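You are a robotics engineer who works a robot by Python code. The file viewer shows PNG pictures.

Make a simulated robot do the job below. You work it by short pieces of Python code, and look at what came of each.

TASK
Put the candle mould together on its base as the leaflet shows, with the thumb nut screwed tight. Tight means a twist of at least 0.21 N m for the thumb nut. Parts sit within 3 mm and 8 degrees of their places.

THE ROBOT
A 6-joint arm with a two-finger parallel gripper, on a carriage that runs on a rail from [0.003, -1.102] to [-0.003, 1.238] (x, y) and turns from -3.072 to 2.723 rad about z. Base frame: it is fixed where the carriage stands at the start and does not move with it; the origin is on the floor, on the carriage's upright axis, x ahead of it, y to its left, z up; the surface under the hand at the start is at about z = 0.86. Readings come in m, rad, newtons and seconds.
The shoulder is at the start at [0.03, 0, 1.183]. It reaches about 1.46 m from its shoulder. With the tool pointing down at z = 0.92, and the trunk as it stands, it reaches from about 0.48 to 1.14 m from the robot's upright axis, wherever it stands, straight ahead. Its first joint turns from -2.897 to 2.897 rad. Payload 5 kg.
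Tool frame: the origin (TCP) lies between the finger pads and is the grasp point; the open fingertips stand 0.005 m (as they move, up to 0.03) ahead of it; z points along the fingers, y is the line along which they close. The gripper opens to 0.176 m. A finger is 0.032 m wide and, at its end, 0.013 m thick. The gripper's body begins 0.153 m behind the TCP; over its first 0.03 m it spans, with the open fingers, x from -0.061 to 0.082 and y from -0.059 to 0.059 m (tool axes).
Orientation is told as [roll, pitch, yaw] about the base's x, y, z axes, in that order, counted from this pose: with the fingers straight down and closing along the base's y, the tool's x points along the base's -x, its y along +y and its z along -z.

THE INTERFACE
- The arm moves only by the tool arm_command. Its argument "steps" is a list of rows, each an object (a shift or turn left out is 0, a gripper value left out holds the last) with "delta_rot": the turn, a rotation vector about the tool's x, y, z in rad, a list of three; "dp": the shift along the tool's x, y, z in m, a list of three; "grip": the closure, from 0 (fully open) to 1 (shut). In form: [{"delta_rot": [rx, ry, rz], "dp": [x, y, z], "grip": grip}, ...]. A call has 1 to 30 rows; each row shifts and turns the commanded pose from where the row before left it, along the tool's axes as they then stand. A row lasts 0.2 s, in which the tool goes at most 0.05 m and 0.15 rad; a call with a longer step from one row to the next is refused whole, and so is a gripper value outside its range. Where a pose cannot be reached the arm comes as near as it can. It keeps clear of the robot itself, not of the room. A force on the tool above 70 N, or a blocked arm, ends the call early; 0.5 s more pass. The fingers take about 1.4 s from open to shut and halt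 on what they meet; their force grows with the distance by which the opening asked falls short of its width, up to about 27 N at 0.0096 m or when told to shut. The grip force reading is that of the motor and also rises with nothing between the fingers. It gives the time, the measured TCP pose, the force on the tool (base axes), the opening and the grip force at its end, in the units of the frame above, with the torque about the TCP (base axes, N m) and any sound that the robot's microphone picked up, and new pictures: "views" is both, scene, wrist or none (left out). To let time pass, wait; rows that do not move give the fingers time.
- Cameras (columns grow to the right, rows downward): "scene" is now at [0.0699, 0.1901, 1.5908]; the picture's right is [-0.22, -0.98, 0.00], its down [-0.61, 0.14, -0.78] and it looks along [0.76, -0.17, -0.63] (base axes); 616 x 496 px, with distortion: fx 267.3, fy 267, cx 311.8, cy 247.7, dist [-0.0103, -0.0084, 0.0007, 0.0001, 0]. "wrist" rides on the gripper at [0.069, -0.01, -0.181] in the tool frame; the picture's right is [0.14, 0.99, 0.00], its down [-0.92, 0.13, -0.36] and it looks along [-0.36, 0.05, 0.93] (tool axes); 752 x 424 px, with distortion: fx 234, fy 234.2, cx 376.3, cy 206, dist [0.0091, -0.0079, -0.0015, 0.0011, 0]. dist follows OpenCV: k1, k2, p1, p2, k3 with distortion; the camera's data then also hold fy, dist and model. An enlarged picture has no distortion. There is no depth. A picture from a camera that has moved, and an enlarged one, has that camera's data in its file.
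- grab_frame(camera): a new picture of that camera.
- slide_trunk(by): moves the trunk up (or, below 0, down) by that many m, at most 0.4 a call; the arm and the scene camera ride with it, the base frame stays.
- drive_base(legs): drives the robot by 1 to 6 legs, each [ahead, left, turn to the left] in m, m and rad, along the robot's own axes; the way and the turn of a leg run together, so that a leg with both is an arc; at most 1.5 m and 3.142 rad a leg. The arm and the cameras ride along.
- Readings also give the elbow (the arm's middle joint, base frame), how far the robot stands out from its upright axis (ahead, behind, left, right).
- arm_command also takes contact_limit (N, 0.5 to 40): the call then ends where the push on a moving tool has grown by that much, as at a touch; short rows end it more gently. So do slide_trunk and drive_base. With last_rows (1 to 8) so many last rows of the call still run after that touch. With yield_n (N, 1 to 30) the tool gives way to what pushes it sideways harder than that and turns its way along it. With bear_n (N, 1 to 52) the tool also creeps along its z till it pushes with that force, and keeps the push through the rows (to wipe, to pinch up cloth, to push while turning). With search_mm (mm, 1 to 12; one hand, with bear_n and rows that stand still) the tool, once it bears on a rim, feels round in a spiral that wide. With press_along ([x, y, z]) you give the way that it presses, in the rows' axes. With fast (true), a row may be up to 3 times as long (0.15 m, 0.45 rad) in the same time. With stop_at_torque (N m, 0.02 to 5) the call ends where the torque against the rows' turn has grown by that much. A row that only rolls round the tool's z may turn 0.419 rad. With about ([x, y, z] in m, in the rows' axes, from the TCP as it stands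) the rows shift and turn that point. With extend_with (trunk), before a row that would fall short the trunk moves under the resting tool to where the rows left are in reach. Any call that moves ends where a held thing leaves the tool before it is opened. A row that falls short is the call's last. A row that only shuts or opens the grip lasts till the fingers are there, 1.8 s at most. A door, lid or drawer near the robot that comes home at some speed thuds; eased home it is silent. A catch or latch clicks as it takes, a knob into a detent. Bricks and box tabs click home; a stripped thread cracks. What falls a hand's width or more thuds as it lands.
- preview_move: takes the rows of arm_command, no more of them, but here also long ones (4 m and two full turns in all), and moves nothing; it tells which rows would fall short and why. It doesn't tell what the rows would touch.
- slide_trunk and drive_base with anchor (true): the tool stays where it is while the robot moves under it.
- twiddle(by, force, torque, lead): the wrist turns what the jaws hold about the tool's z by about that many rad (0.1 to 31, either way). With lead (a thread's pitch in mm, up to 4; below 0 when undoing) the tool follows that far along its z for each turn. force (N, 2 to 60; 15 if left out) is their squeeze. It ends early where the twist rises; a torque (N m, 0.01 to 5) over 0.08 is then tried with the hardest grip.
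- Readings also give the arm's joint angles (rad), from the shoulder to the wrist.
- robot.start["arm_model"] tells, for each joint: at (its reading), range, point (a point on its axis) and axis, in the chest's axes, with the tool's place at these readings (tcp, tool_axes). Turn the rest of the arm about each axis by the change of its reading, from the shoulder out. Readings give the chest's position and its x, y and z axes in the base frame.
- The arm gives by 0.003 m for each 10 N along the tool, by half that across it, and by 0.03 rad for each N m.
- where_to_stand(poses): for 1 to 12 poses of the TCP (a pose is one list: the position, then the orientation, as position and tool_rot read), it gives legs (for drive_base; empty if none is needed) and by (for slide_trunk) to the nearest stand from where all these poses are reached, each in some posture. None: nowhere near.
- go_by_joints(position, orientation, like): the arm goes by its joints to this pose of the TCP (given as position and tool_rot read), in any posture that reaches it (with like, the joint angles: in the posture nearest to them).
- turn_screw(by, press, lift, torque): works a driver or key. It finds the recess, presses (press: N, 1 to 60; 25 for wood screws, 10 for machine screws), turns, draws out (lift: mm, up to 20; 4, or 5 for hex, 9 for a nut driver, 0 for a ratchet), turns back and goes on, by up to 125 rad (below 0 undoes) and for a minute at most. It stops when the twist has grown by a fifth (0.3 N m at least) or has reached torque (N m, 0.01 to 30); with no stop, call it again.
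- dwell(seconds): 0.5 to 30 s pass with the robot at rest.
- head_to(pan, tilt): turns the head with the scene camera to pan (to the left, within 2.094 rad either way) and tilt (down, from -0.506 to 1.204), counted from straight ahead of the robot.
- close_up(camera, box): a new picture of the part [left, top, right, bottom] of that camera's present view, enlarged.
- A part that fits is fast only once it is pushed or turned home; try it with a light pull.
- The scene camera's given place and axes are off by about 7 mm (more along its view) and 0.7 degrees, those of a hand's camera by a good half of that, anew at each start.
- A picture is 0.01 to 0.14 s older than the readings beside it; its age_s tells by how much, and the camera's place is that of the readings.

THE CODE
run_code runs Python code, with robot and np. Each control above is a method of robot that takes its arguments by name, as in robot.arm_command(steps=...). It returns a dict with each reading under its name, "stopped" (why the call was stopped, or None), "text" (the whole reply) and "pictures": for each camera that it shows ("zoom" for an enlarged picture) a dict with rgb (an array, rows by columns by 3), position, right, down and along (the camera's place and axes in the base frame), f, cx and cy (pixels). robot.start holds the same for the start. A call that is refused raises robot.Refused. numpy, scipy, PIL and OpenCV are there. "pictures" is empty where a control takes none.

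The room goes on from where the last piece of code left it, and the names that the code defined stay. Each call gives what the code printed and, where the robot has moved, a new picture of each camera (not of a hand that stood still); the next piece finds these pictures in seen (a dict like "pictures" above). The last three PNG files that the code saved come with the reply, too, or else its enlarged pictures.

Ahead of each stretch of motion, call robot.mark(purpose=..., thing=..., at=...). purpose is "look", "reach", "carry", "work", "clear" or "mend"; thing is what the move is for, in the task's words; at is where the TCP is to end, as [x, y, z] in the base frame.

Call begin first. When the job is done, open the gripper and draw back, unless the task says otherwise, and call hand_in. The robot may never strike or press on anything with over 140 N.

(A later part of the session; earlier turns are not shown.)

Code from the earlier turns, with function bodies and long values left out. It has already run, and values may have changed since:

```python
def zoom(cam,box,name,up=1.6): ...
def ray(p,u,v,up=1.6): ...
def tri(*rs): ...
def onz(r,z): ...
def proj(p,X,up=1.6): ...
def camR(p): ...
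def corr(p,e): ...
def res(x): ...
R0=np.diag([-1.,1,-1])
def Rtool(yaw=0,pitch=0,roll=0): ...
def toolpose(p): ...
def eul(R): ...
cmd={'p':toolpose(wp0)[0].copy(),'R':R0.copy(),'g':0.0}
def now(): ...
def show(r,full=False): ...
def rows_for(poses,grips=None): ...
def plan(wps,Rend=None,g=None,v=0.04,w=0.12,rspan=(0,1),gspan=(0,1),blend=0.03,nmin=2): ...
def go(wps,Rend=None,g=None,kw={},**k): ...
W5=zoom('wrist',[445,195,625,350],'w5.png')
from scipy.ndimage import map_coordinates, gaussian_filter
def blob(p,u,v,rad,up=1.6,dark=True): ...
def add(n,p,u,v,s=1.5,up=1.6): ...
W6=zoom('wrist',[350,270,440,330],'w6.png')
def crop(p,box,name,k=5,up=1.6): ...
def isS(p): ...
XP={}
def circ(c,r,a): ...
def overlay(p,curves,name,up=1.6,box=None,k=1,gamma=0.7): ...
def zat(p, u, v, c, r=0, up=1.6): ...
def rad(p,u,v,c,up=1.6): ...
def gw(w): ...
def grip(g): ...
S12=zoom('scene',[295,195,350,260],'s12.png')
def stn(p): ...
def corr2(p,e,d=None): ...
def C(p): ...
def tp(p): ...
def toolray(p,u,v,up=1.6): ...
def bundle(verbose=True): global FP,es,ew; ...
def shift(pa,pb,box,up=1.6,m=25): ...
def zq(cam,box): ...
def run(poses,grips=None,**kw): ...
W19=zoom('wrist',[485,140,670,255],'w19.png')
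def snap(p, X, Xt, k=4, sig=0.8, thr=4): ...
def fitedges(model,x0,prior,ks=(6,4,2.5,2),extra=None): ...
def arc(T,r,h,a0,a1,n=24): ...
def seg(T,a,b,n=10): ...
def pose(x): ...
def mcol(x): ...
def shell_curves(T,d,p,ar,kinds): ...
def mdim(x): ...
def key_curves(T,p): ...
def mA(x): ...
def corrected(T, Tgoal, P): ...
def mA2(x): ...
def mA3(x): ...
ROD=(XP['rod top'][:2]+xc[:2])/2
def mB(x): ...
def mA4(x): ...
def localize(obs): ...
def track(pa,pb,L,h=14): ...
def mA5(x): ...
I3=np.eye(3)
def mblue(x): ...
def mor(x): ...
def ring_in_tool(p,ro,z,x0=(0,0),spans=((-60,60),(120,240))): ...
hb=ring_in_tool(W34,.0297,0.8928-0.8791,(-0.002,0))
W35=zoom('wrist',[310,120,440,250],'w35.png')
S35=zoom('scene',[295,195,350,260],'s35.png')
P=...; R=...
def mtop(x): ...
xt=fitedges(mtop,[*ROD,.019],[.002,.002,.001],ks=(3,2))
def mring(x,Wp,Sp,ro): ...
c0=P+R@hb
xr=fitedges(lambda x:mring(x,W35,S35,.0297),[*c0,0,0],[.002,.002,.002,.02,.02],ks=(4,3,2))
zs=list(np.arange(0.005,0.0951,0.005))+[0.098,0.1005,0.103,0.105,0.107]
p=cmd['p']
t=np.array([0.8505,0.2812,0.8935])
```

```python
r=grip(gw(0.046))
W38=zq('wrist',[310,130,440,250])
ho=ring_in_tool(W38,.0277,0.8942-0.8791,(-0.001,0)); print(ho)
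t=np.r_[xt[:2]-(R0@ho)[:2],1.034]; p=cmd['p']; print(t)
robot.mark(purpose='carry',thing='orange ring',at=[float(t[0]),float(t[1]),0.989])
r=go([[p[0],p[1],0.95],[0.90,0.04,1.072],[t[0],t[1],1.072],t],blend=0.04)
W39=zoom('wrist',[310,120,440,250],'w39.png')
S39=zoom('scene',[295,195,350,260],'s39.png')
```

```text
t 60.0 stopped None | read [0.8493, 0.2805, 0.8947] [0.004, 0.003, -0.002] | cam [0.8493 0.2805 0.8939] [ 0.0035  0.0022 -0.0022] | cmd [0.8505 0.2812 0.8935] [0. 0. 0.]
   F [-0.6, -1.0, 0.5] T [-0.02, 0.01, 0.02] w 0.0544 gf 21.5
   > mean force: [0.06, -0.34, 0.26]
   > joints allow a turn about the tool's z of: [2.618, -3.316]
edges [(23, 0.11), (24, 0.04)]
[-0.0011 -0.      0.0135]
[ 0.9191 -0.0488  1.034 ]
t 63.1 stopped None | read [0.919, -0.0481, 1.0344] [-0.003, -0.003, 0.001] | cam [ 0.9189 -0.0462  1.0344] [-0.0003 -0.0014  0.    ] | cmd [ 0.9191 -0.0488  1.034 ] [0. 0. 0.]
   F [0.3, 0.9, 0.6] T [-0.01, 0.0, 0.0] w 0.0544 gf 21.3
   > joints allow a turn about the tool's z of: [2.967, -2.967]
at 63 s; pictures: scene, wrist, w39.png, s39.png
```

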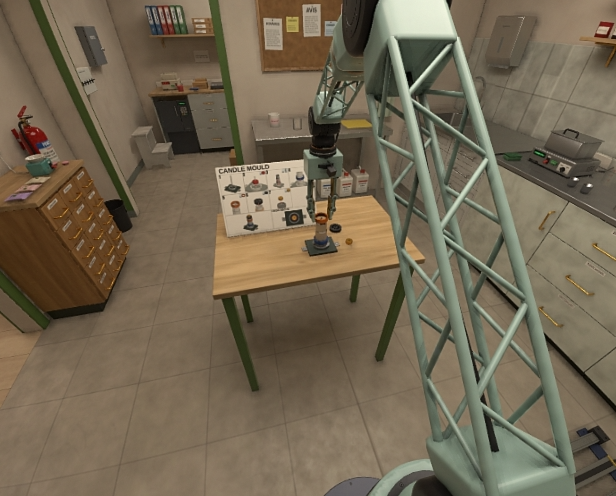

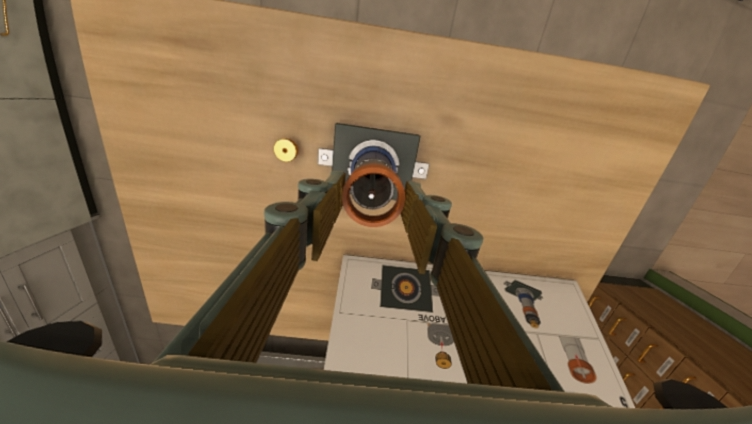

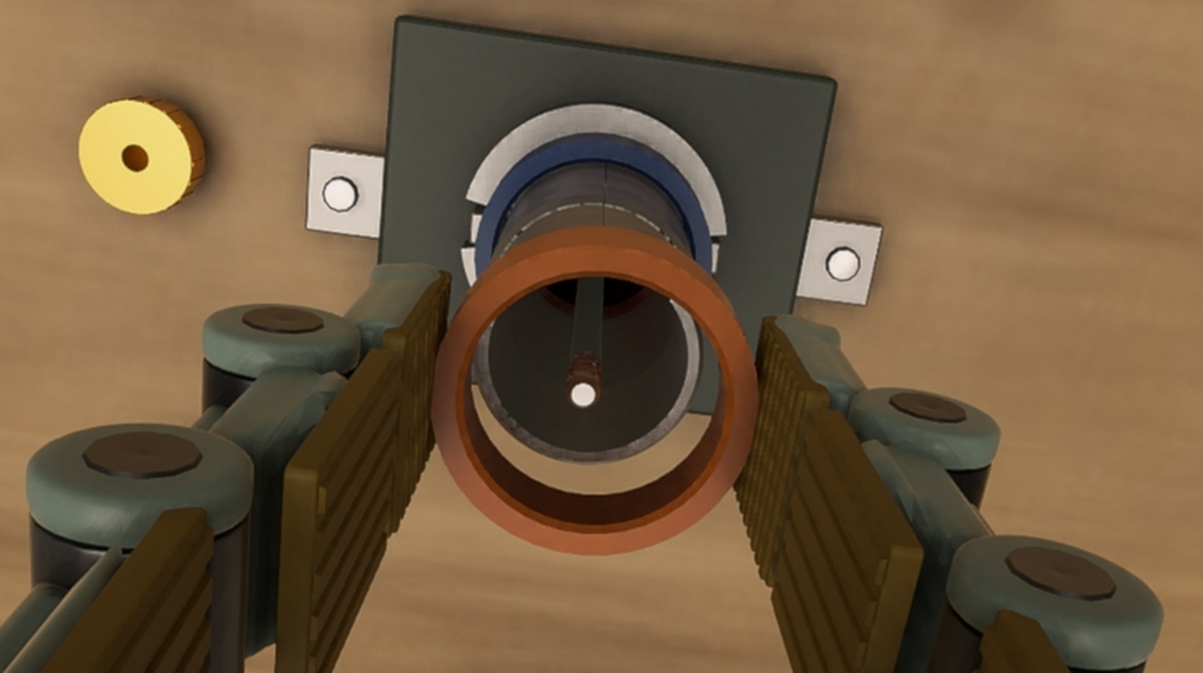

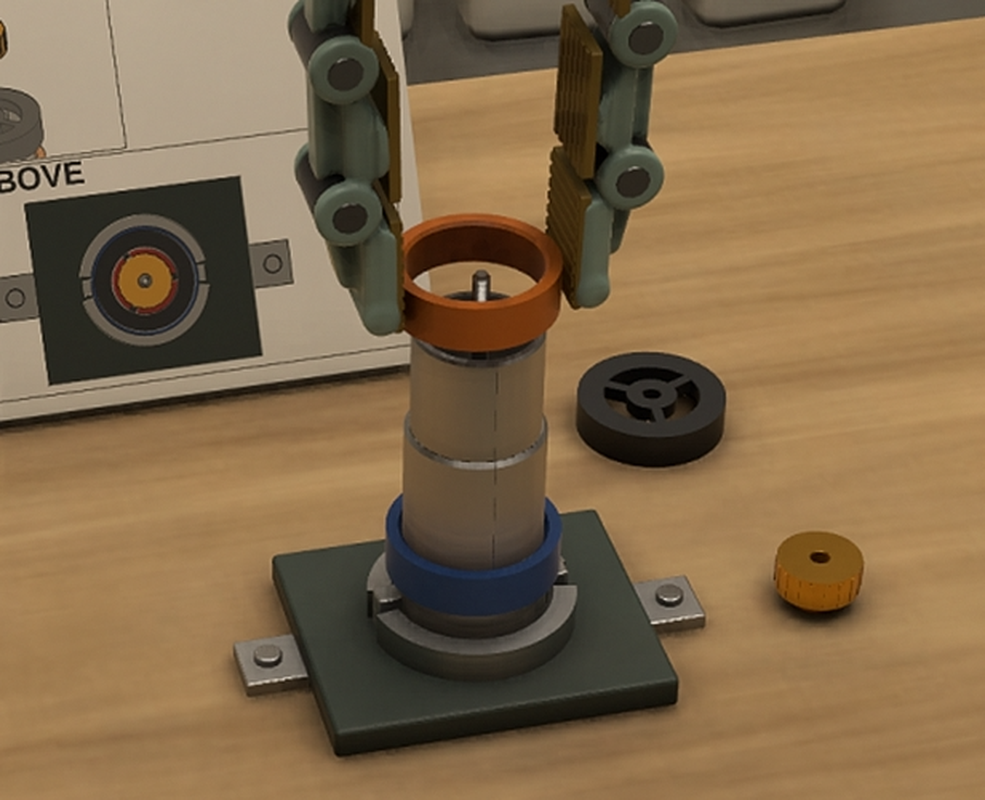

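```python
P,R=localize([('rod top',W39,583,394.5,1),('screwR',W39,340,194,1),('screwL',W39,843,263.5,1),('nut hole',W39,*blob(W39,135,158,13),0.8),('slot Ln',W39,726,235,1.5),('slot Rn',W39,465.5,198.5,1.5)])
def mtop(x): return [(W39,*arc((np.r_[x[:2],0],I3),x[2],.9955,-100,120,48))]
xt=fitedges(mtop,[*ROD,.0188],[.002,.002,.0003],ks=(3,2)); print('mould top',xt,xt[:2]-ROD)
c0=P+R@ho; xr=fitedges(lambda x:mring(x,W39,S39,.0277),[*c0,0,0],[.002,.002,.002,.02,.02],ks=(4,3,2)); print(c0,xr,'ring-mould',xr[:2]-xt[:2],np.degrees(xr[3:]),P,eul(R))
```

```text
loc [ 0.0001 -0.0009  0.     -0.0009 -0.001   0.0003] [ 0.1 -0.5 -0.5  0.5 -0.1  0.4 -0.1  0.1 -0.  -0.5  0.1  0.2]
edges [(48, 0.09)]
mould top [ 0.9197 -0.0488  0.0188] [-0.0002  0.0004]
edges [(24, 0.06), (23, 0.13), (24, 0.07), (24, 0.1), (24, 0.19)]
[ 0.9202 -0.0472  1.0209] [ 0.9202 -0.0471  1.0209 -0.0063  0.0005] ring-mould [0.0005 0.0017] [-0.3598  0.0282] [ 0.919  -0.0471  1.0344] [-0.0013 -0.0024  0.0004]
at 63 s; pictures: none, as the robot has not moved
```

```python
p=cmd['p']+[-0.0005,-0.0016,0]
robot.mark(purpose='carry',thing='orange ring',at=[float(p[0]),float(p[1]),0.988])
zs=[0.002,0.005,0.008,0.011,0.015,0.02,0.025,0.03,0.035,0.04,0.043,0.046,0.048,0.050,0.052,0.054]
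r=run([(p+[0,0,-z],R0) for z in zs],contact_limit=8)
W40=zoom('wrist',[310,120,440,250],'w40.png')
S40=zoom('scene',[295,205,350,260],'s40.png')
```

```text
t 66.9 stopped stopped in row 16: the force on the tool changed by as much as was asked; the commanded pose now lies on the row's line, as far along as the tool got | read [0.9184, -0.0492, 0.9856] [-0.001, -0.003, 0.001] | cam [ 0.9189 -0.0501  0.9867] [-0.0002 -0.0026 -0.0011] | cmd [ 0.9186 -0.0504  0.9861] [0. 0. 0.]
   F [0.7, 0.2, 0.4] T [0.08, -0.04, -0.03] w 0.0544 gf 21.3
   > joints allow a turn about the tool's z of: [2.967, -2.967]
   > stopped in row 16: the force on the tool changed by as much as was asked; the commanded pose now lies on the row's line, as far along as the tool got
at 67 s; pictures: scene, wrist, w40.png, s40.png
```

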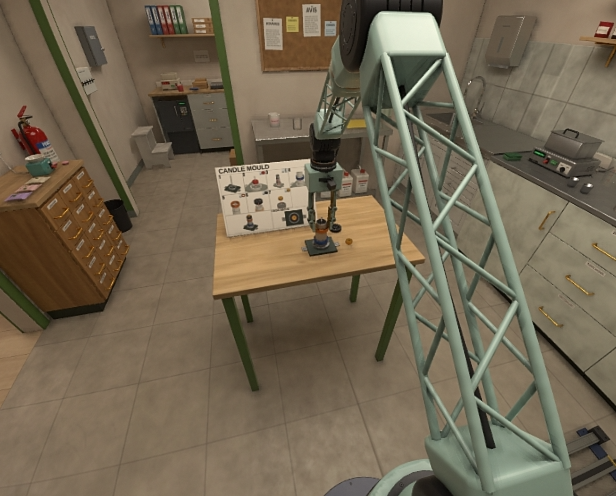

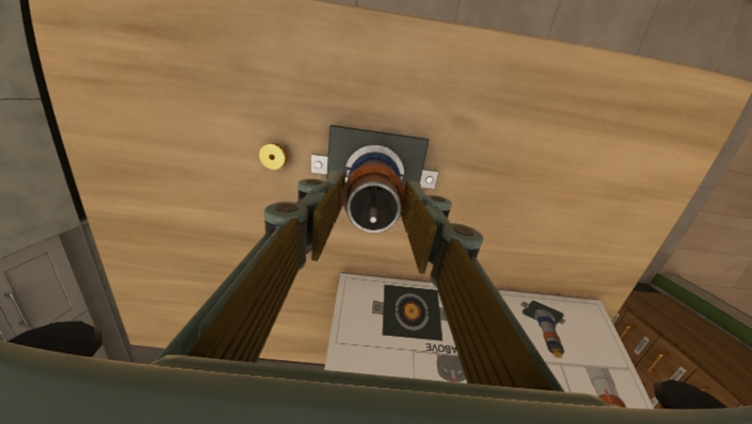

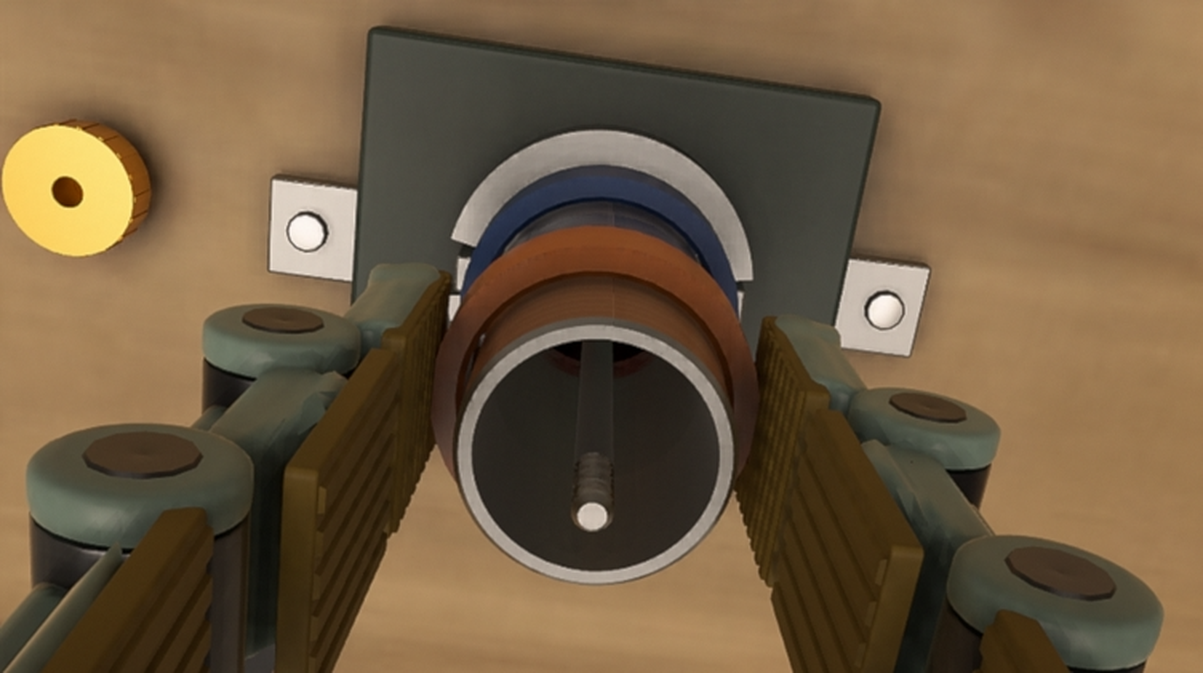

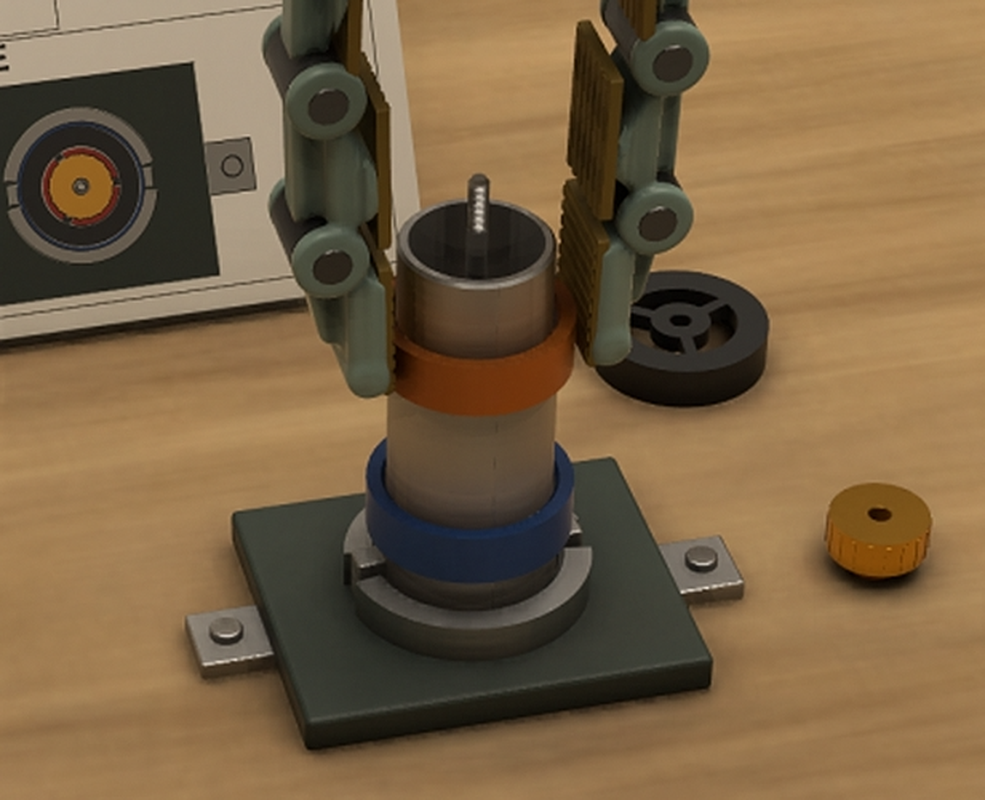

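```python
L1=zoom('wrist',[365,275,460,345],'l4.png')
c=XP['cap hole']; print(c)
for uv in[(598,270),(431,402),(656,446)]:
    d=onz(ray(C(W6),*uv),c[2])-c; print(np.degrees(np.arctan2(d[1],d[0])),np.hypot(*d[:2]))
L2=zoom('scene',[280,205,308,229],'l5.png')
```

```text
[ 1.031  -0.1483  0.8762]
173.89707564800088 0.01777166573400414
-66.00279068230284 0.01806901603247507
54.127863363398106 0.01801566206034859
at 67 s; pictures: l4.png, l5.png
```

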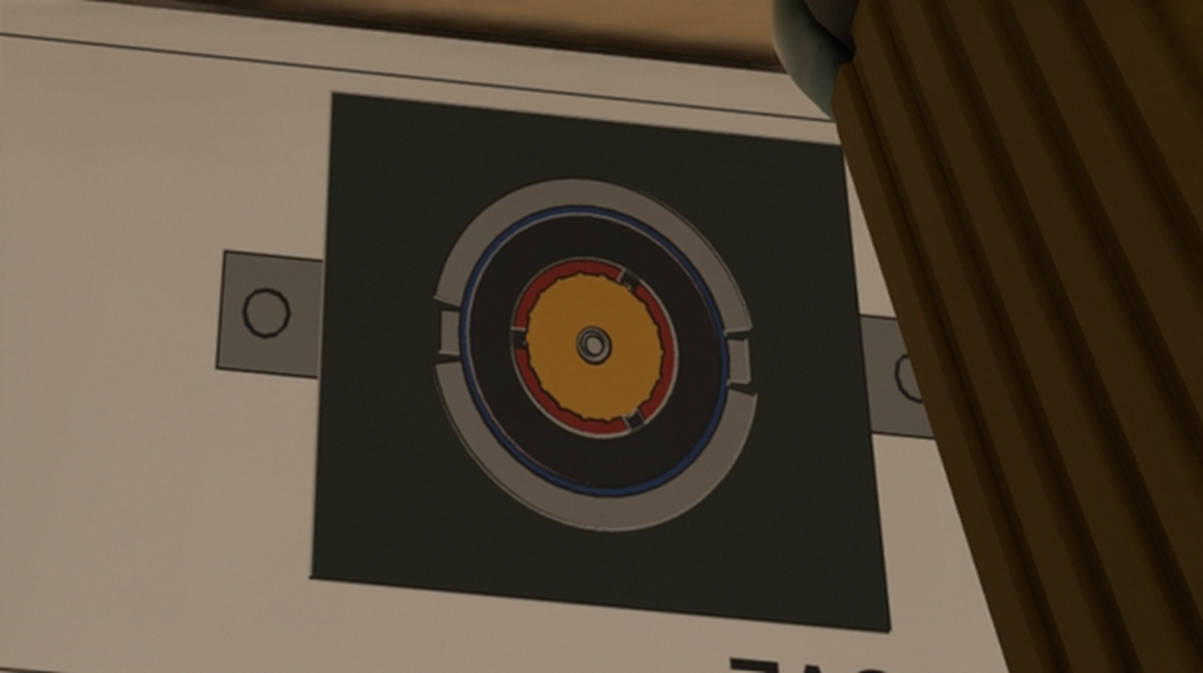

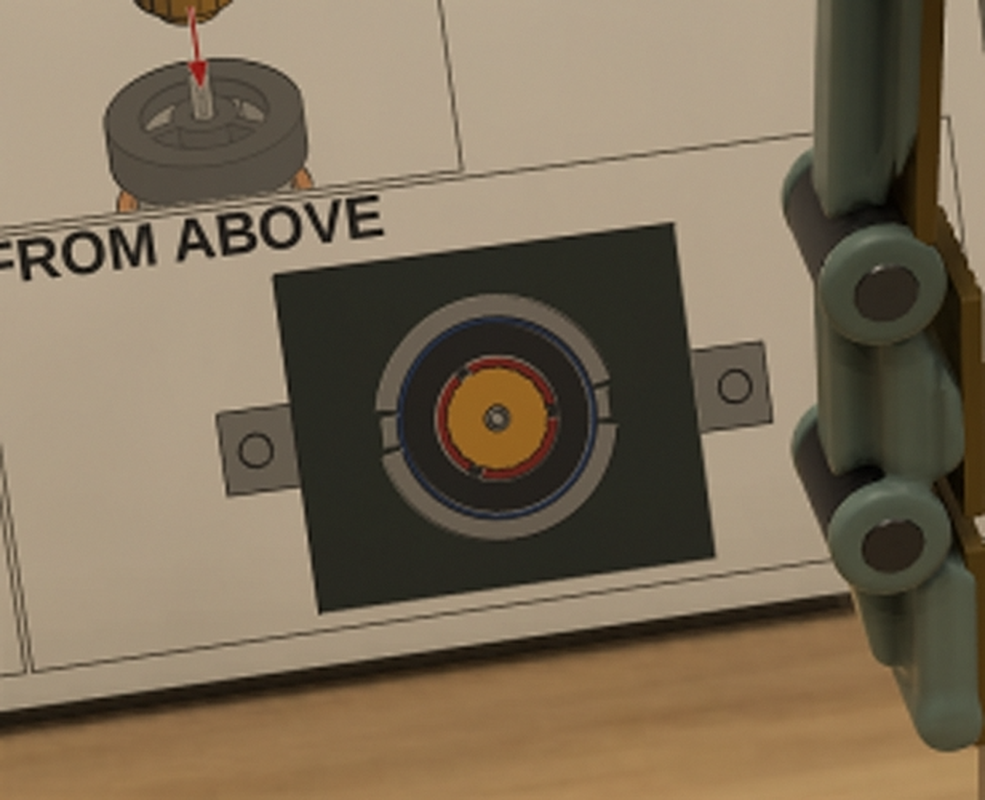

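```python
robot.mark(purpose='clear',thing='orange ring',at=[float(a) for a in cmd['p']])
r=grip(gw(0.072))
RC=Rtool(np.radians(23.6)); p=cmd['p']; t=np.array([1.0308,-0.1488,0.8925])
robot.mark(purpose='reach',thing='black cap',at=[float(a) for a in t])
r=go([[0.968,p[1],1.045],[t[0],t[1],1.0],t],Rend=RC,rspan=(0.3,0.8),blend=0.035,v=0.035)
W41=zoom('wrist',[310,130,440,250],'w41.png')
S41=zoom('scene',[305,195,365,255],'s41.png')
```

```text
t 67.7 stopped None | read [0.9184, -0.0492, 0.9856] [-0.001, -0.003, 0.001] | cam [ 0.9189 -0.05    0.9867] [-0.0003 -0.0026 -0.001 ] | cmd [ 0.9186 -0.0504  0.9861] [0. 0. 0.]
   F [0.4, 0.8, -0.2] T [0.02, -0.05, 0.03] w 0.072 gf 0.0
   > mean force: [0.08, 0.1, 0.12]
   > joints allow a turn about the tool's z of: [2.967, -2.967]
t 70.4 stopped None | read [1.0323, -0.1511, 0.8905] [0.0, 0.0, 0.41] | cam [ 1.031  -0.1497  0.8916] [ 0.0022 -0.0001  0.4092] | cmd [ 1.0308 -0.1488  0.8925] [0.     0.     0.4119]
   F [0.0, -0.1, 0.8] T [0.0, -0.03, 0.0] w 0.0713 gf 0.1
   > joints allow a turn about the tool's z of: [3.491, -2.443]
at 70 s; pictures: scene, wrist, w41.png, s41.png
```

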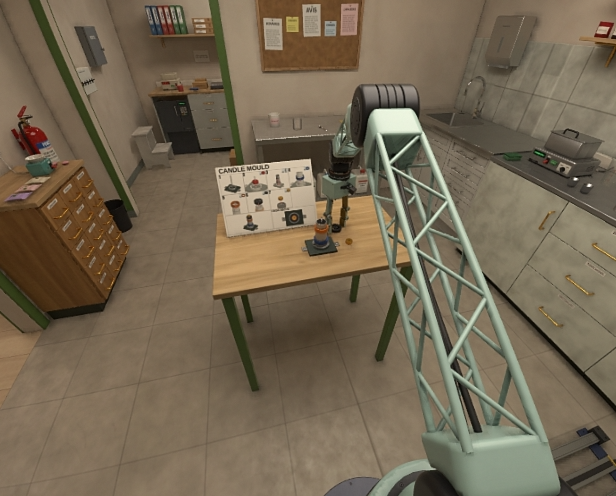

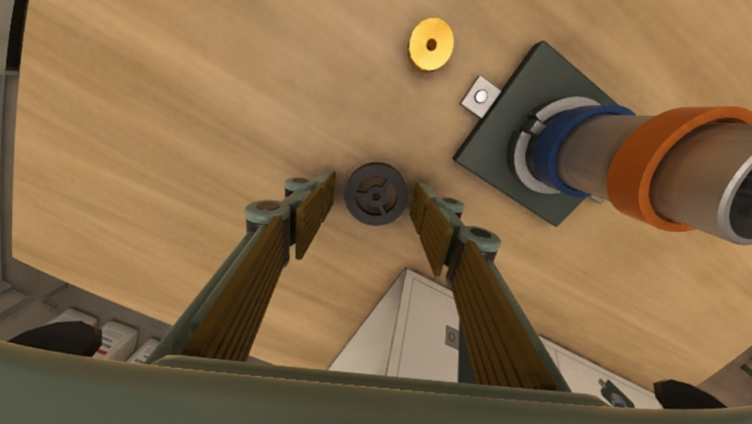

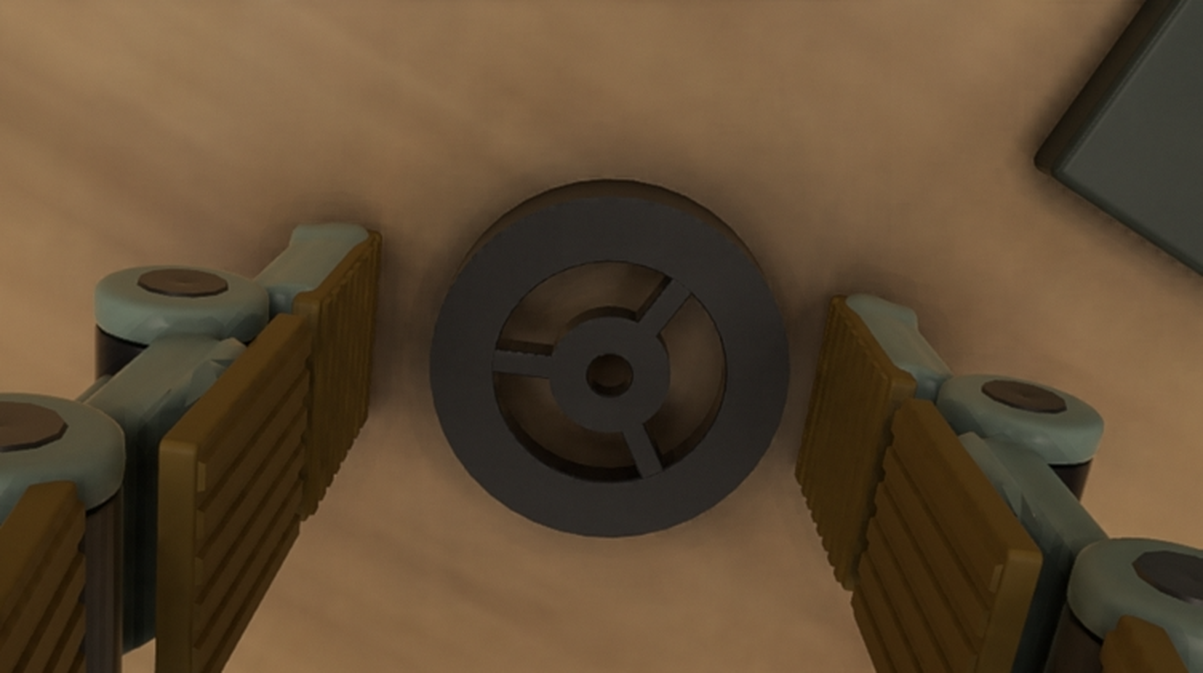

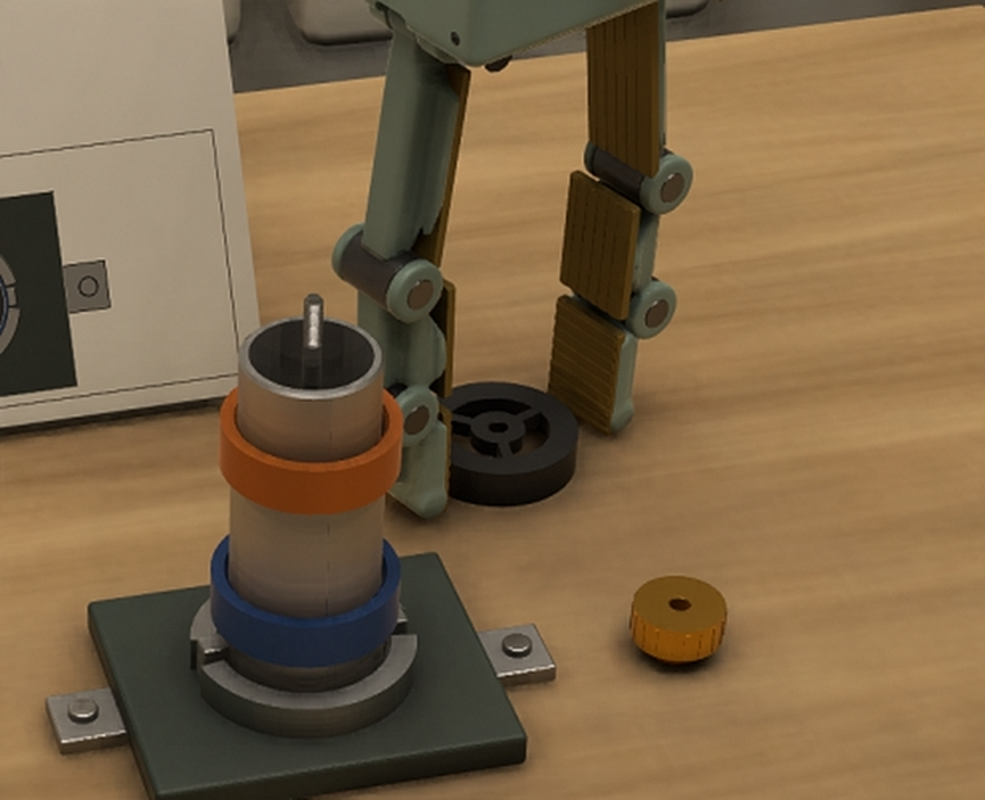

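```python
r=grip(gw(0.046))
W42=zq('wrist',[310,130,440,250])
hc=ring_in_tool(W42,.0277,0.8912-0.8763,(0.0,0),spans=((-50,50),(130,230))); print(hc)
t=np.r_[ROD-(R0@hc)[:2]+[0,-0.0005],1.048]; p=cmd['p']; print(t)
robot.mark(purpose='carry',thing='black cap',at=[float(t[0]),float(t[1]),1.017])
r=go([[p[0],p[1],1.075],[t[0],t[1],1.072],t],Rend=R0,rspan=(0.1,0.8),blend=0.05)
W43=zoom('wrist',[310,120,440,250],'w43.png')
S43=zoom('scene',[295,195,350,260],'s43.png')
```

```text
t 71.1 stopped None | read [1.0323, -0.1511, 0.8907] [0.0, 0.0, 0.41] | cam [ 1.0311 -0.1497  0.8918] [ 0.002  -0.0006  0.4092] | cmd [ 1.0308 -0.1488  0.8925] [0.     0.     0.4119]
   F [-0.2, 0.7, -0.1] T [0.0, 0.02, 0.0] w 0.0559 gf 24.3
   > mean force: [-0.14, 0.12, -0.04]
   > joints allow a turn about the tool's z of: [3.491, -2.443]
edges [(24, 0.09), (24, 0.05)]
[ 0.0015 -0.0001  0.0123]
[ 0.9214 -0.0496  1.048 ]
t 73.8 stopped None | read [0.9224, -0.0516, 1.0436] [-0.002, -0.002, 0.002] | cam [ 0.9229 -0.0499  1.0441] [-0.0012 -0.0014  0.0025] | cmd [ 0.9214 -0.0496  1.048 ] [0. 0. 0.]
   F [0.7, 0.0, 0.0] T [0.03, 0.02, -0.01] w 0.0559 gf 25.2
   > joints allow a turn about the tool's z of: [2.967, -2.967]
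at 74 s; pictures: scene, wrist, w43.png, s43.png
```

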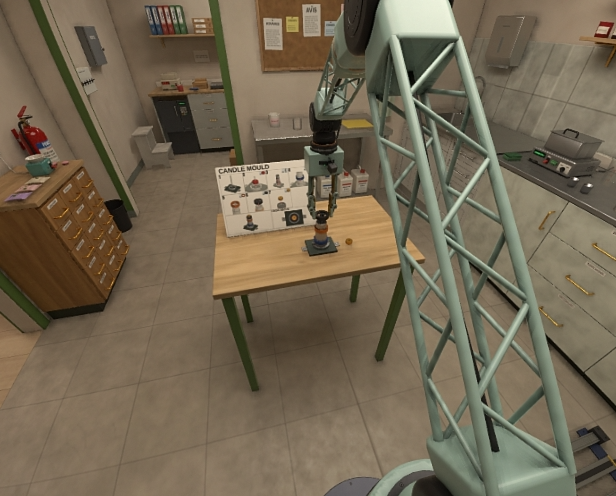

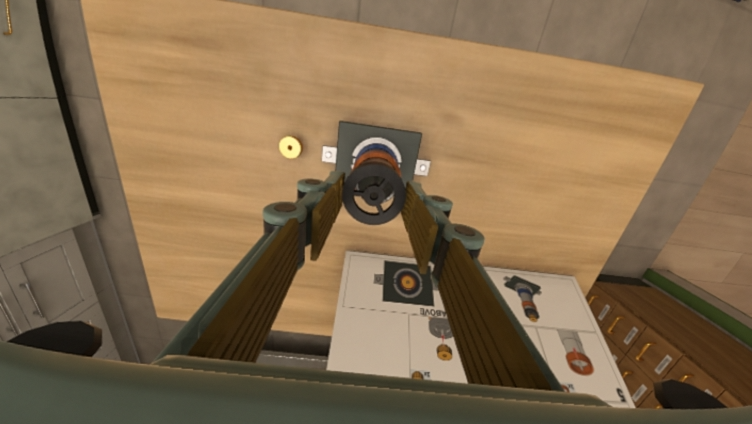

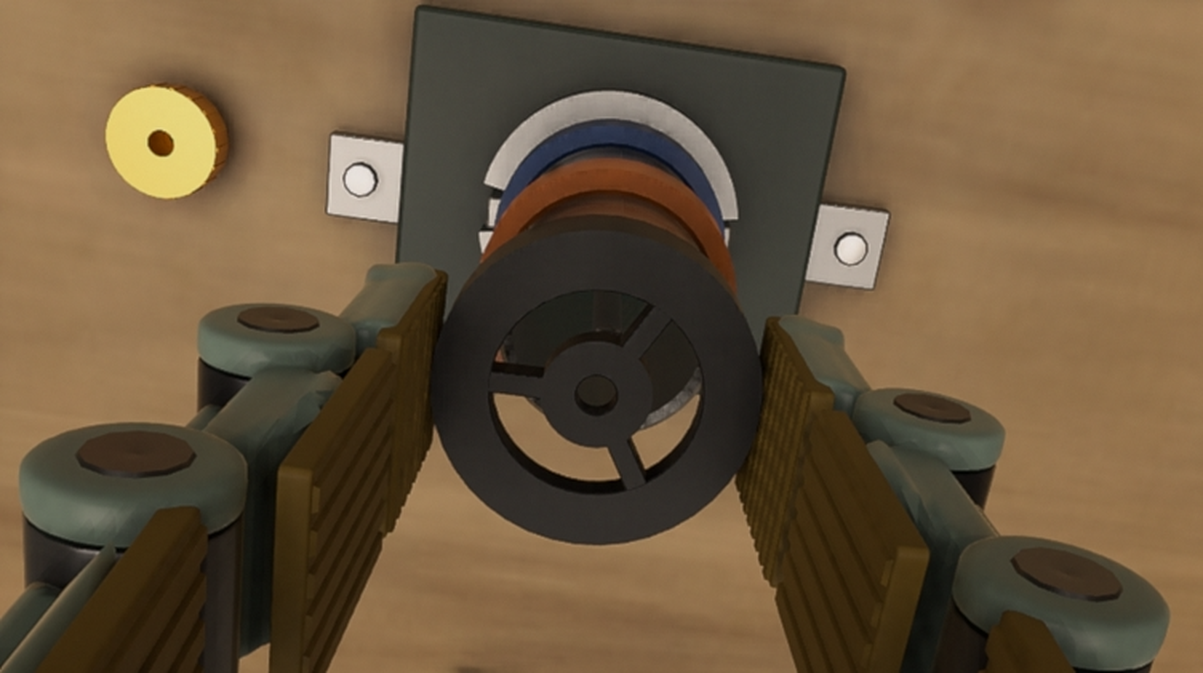

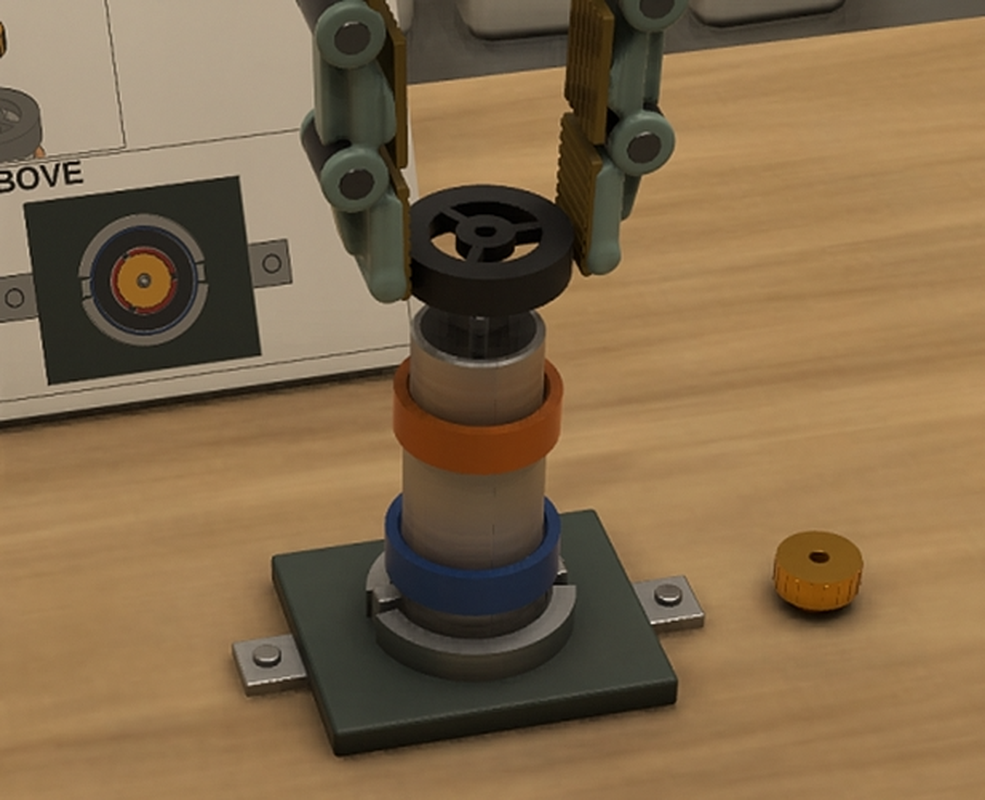

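```python
P,R=localize([('screwR',W43,360,180,1),('screwL',W43,851.5,249,1),('nut hole',W43,*blob(W43,161,143,13),0.8),('slot Ln',W43,738,219,1.5),('slot Rn',W43,483,182.5,1.5)])
def mcap(x,Wp,Sp):
    T=pose([*x[:5],0]); ro=x[5]; ri=x[6]
    return [(Wp,*arc(T,ro,0,-60,60)),(Wp,*arc(T,ri,0,-70,20)),(Wp,*arc(T,ri,0,170,250)),(Sp,*arc(T,ro,0,-50,40)),(Sp,*arc(T,ro,0,120,220)),(Sp,*arc(T,ro,-.013,120,220))]
c0=P+R@hc; xr=fitedges(lambda x:mcap(x,W43,S43),[*c0,0,0,.0278,.018],[.002,.002,.002,.02,.02,.0003,.0005],ks=(4,3,2)); print(c0,xr,'cap-rod',xr[:2]-XP['rod top'][:2],np.degrees(xr[3:5]),P,eul(R))
print(tri(ray(C(W43),596,394.5),ray(C(S43),486,232)),XP['rod top'],shift(S12,S43,(640,560,720,640)),shift(S12,S43,(220,620,320,700)))
overlay(W43,[X for p,X,_ in mcap(xr,W43,S43) if p is W43],'o1.png',box=(420,210,780,560),k=2); overlay(S43,[X for p,X,_ in mcap(xr,W43,S43) if p is S43],'o2.png',box=(380,160,620,400),k=3)
```

```text
loc [-0.0006 -0.0007 -0.0002 -0.0006  0.0005 -0.0002] [-0.3 -0.3 -0.2 -0.1  0.  -0.2 -0.2 -0.2  0.5  0.6]
edges [(24, 0.09), (24, 0.06), (24, 0.08), (24, 0.17), (24, 0.23), (21, 1.08)]
[ 0.9208 -0.0507  1.0316] [ 0.921  -0.0507  1.0308 -0.0034  0.0038  0.0279  0.0182] cap-rod [ 0.0009 -0.0015] [-0.1936  0.2167] [ 0.9223 -0.0506  1.0439] [-0.0018 -0.0009  0.0023]
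(array([ 0.9211, -0.0507,  1.0303]), [0.0, 0.0]) [ 0.9201 -0.0492  1.0149] (array([-0.3107, -0.2371]), 0.9789025783538818) (array([-0.2775, -0.2481]), 0.9858213067054749)
at 74 s; pictures: o1.png, o2.png
```

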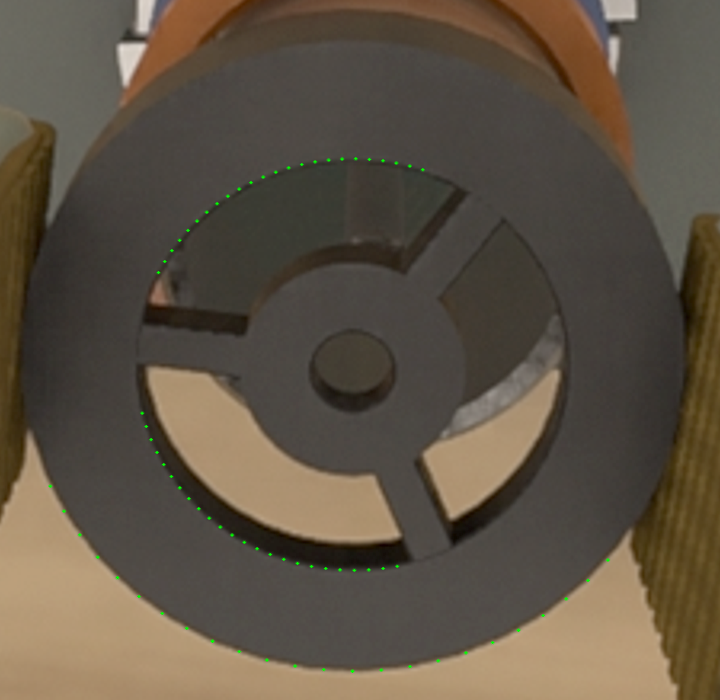

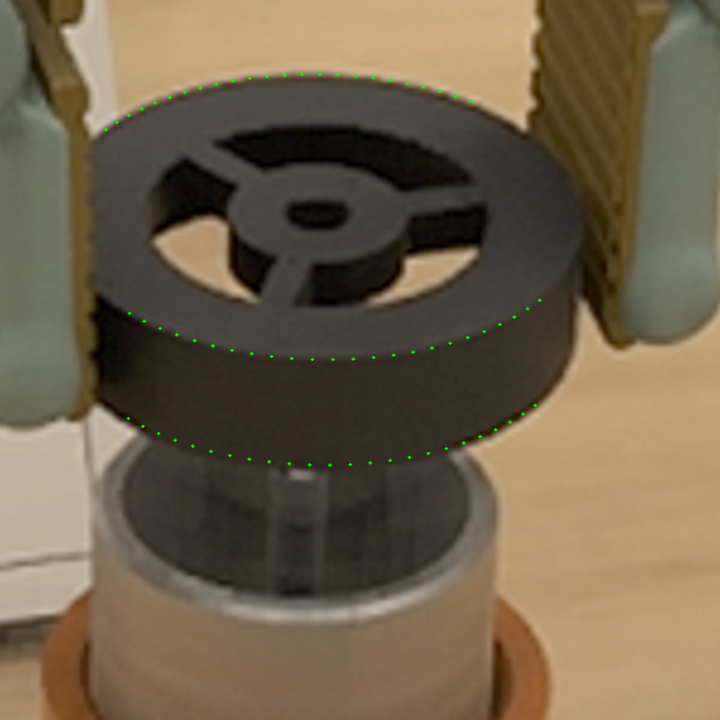

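```python
p=cmd['p']+[-0.0009,0.0014,0]
robot.mark(purpose='carry',thing='black cap',at=[float(p[0]),float(p[1]),1.015])
zs=[0.001,0.003,0.005,0.007,0.009,0.011,0.014,0.017,0.020,0.023,0.026,0.028,0.030,0.032,0.034,0.036]
r=run([(p+[0,0,-z],R0) for z in zs],contact_limit=8)
W44=zoom('wrist',[310,120,440,250],'w44.png')
S44=zoom('scene',[295,195,350,260],'s44.png')
```

```text
t 77.5 stopped stopped in row 16: the force on the tool changed by as much as was asked; the commanded pose now lies on the row's line, as far along as the tool got | read [0.9203, -0.0504, 1.015] [-0.003, -0.005, 0.002] | cam [ 0.9208 -0.0494  1.0157] [-0.0032 -0.0047  0.0051] | cmd [ 0.9205 -0.0482  1.0153] [0. 0. 0.]
   F [1.2, -0.3, -0.1] T [-0.01, 0.04, 0.01] w 0.0559 gf 24.8
   > joints allow a turn about the tool's z of: [2.967, -2.967]
   > stopped in row 16: the force on the tool changed by as much as was asked; the commanded pose now lies on the row's line, as far along as the tool got
at 78 s; pictures: scene, wrist, w44.png, s44.png
```

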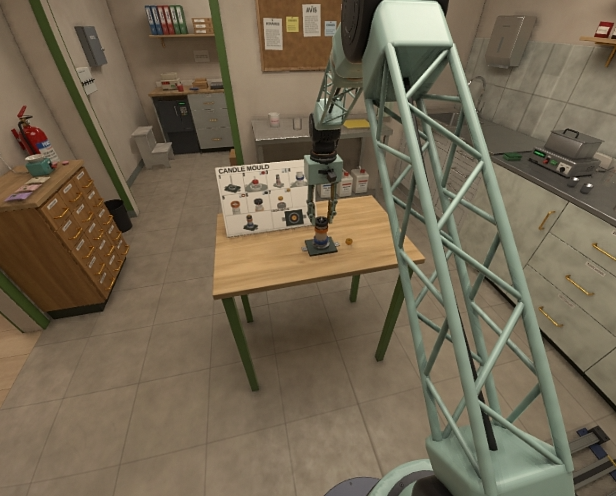

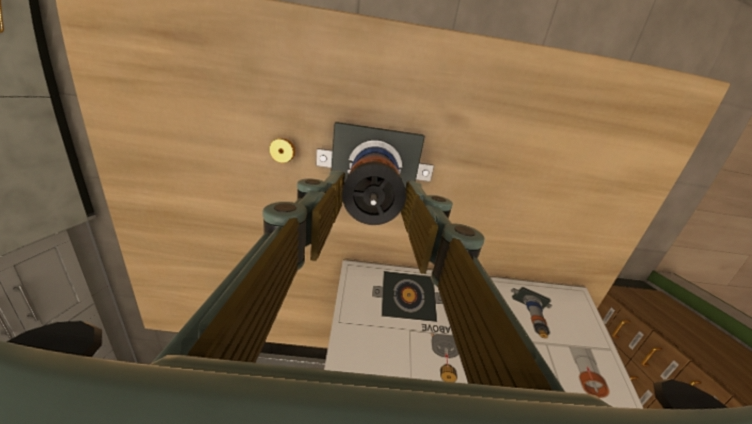

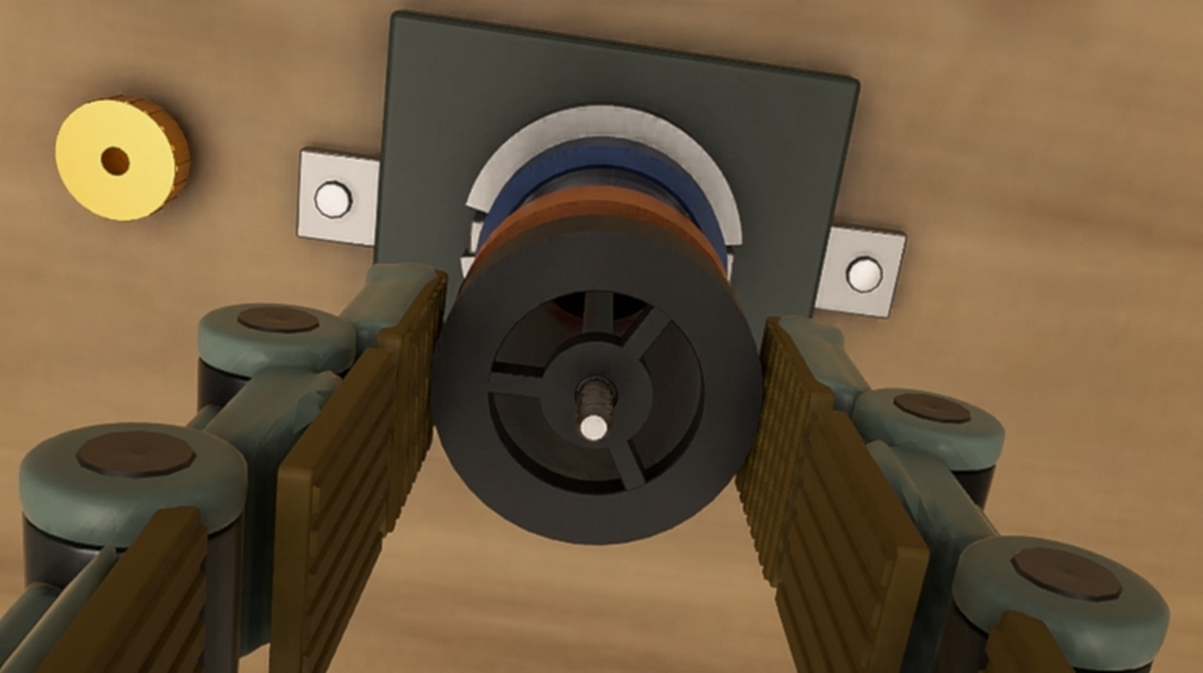

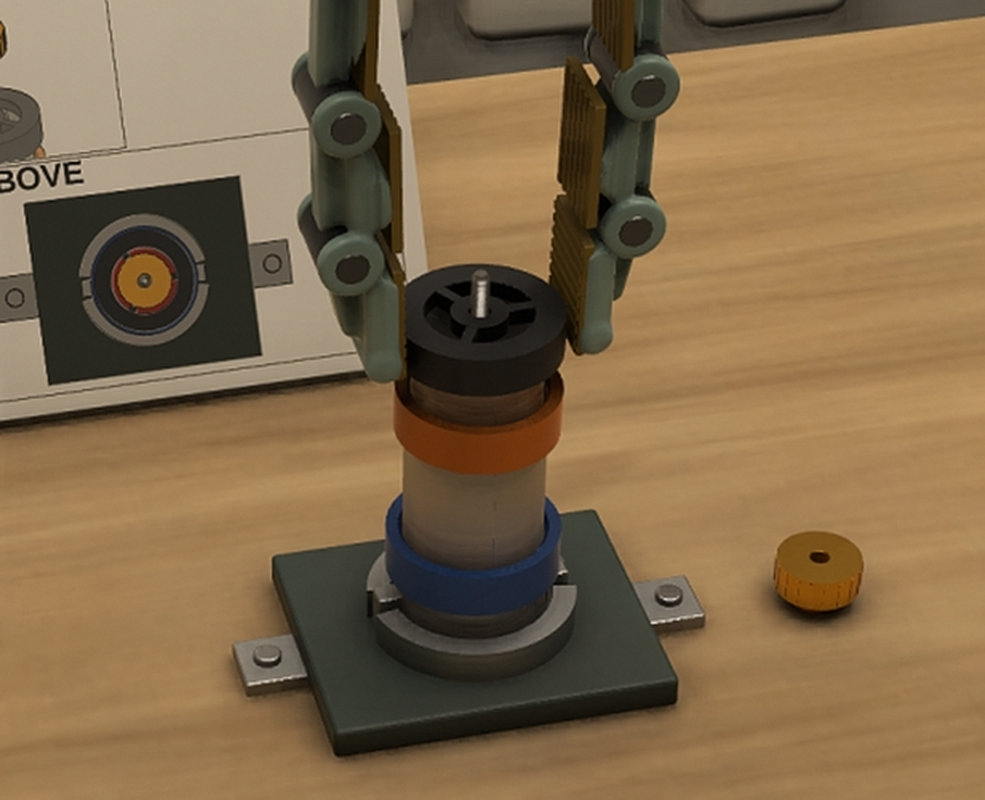

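```python
P,R=localize([('rod top',W44,594,427,1),('screwR',W44,333,199.5,1),('screwL',W44,864,274,1),('nut hole',W44,*blob(W44,115,161,13),0.8),('slot Ln',W44,742.5,244,1.5),('slot Rn',W44,465.5,205,1.5)])
c0=P+R@(hc+[0,0,.0008]); xr=fitedges(lambda x:mcap(x,W44,S44),[*c0,0,0,.0279,.0182],[.002,.002,.002,.02,.02,.0003,.0005],ks=(4,3,2)); print('cap',xr,np.degrees(xr[3:5]))
for Wp in (W19,W5):
    zz=np.arange(1.0005,1.0135,0.00005); o=np.array(C(Wp)['position'])[:2]-XP['rod top'][:2]; o/=np.linalg.norm(o)
    uv=proj(C(Wp),np.c_[np.tile(XP['rod top'][:2]+o*.003,(len(zz),1)),zz],1); g=map_coordinates(Wp['rgb'].astype(float).sum(2),[uv[:,1],uv[:,0]],order=3); g-=gaussian_filter(g,25)
    F=np.abs(np.fft.rfft(g*np.hanning(len(g)),8192)); fr=np.fft.rfftfreq(8192,.05); k=F[fr>0.35].argmax(); print('pitch mm',1/fr[fr>0.35][k])
robot.mark(purpose='clear',thing='black cap',at=[float(a) for a in cmd['p']])
r=grip(gw(0.070))
p=cmd['p']; N=XP['nut hole']; print(N); t=np.array([N[0],N[1]-0.0005,0.912])
robot.mark(purpose='reach',thing='thumb nut',at=[float(t[0]),float(t[1]),0.8935])
r=go([[p[0],p[1],1.072],[t[0],t[1],1.06],t],g=gw(0.042),gspan=(0.35,0.8),blend=0.03,v=0.035)
W45=zoom('wrist',[310,130,440,250],'w45.png')
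S45=zoom('scene',[305,200,370,260],'s45.png')
```

```text
loc [-0.0003  0.0004 -0.0005  0.0011 -0.0009 -0.0011] [-0.1 -0.6 -0.3  0.2  0.3  1.   0.4 -0.5 -0.5 -0.1  0.3  0.2]
edges [(24, 0.07), (24, 0.05), (24, 0.32), (24, 0.11), (24, 0.32), (24, 1.06)]
cap [ 0.9195 -0.0491  1.0017  0.0007  0.0022  0.0279  0.0182] [0.0427 0.1253]
pitch mm 0.9965936739659368
pitch mm 0.9941747572815534
t 78.0 stopped None | read [0.92, -0.0493, 1.0144] [-0.003, -0.005, 0.002] | cam [ 0.9212 -0.0479  1.0143] [-0.002  -0.005   0.0027] | cmd [ 0.9205 -0.0482  1.0153] [0. 0. 0.]
   F [0.0, 0.0, 0.2] T [-0.03, 0.01, -0.02] w 0.0701 gf 0.0
   > mean force: [0.08, -0.47, 0.34]
   > joints allow a turn about the tool's z of: [2.967, -2.967]
[ 0.9164 -0.1744  0.8812]
t 80.9 stopped None | read [0.9181, -0.1759, 0.9135] [0.0, -0.005, 0.001] | cam [ 0.9186 -0.1755  0.9121] [ 0.0009 -0.0059  0.0003] | cmd [ 0.9164 -0.1749  0.912 ] [0. 0. 0.]
   F [-0.1, -1.3, 0.7] T [-0.03, -0.04, -0.01] w 0.0427 gf 0.1
   > joints allow a turn about the tool's z of: [3.142, -2.793]
at 81 s; pictures: scene, wrist, w45.png, s45.png
```

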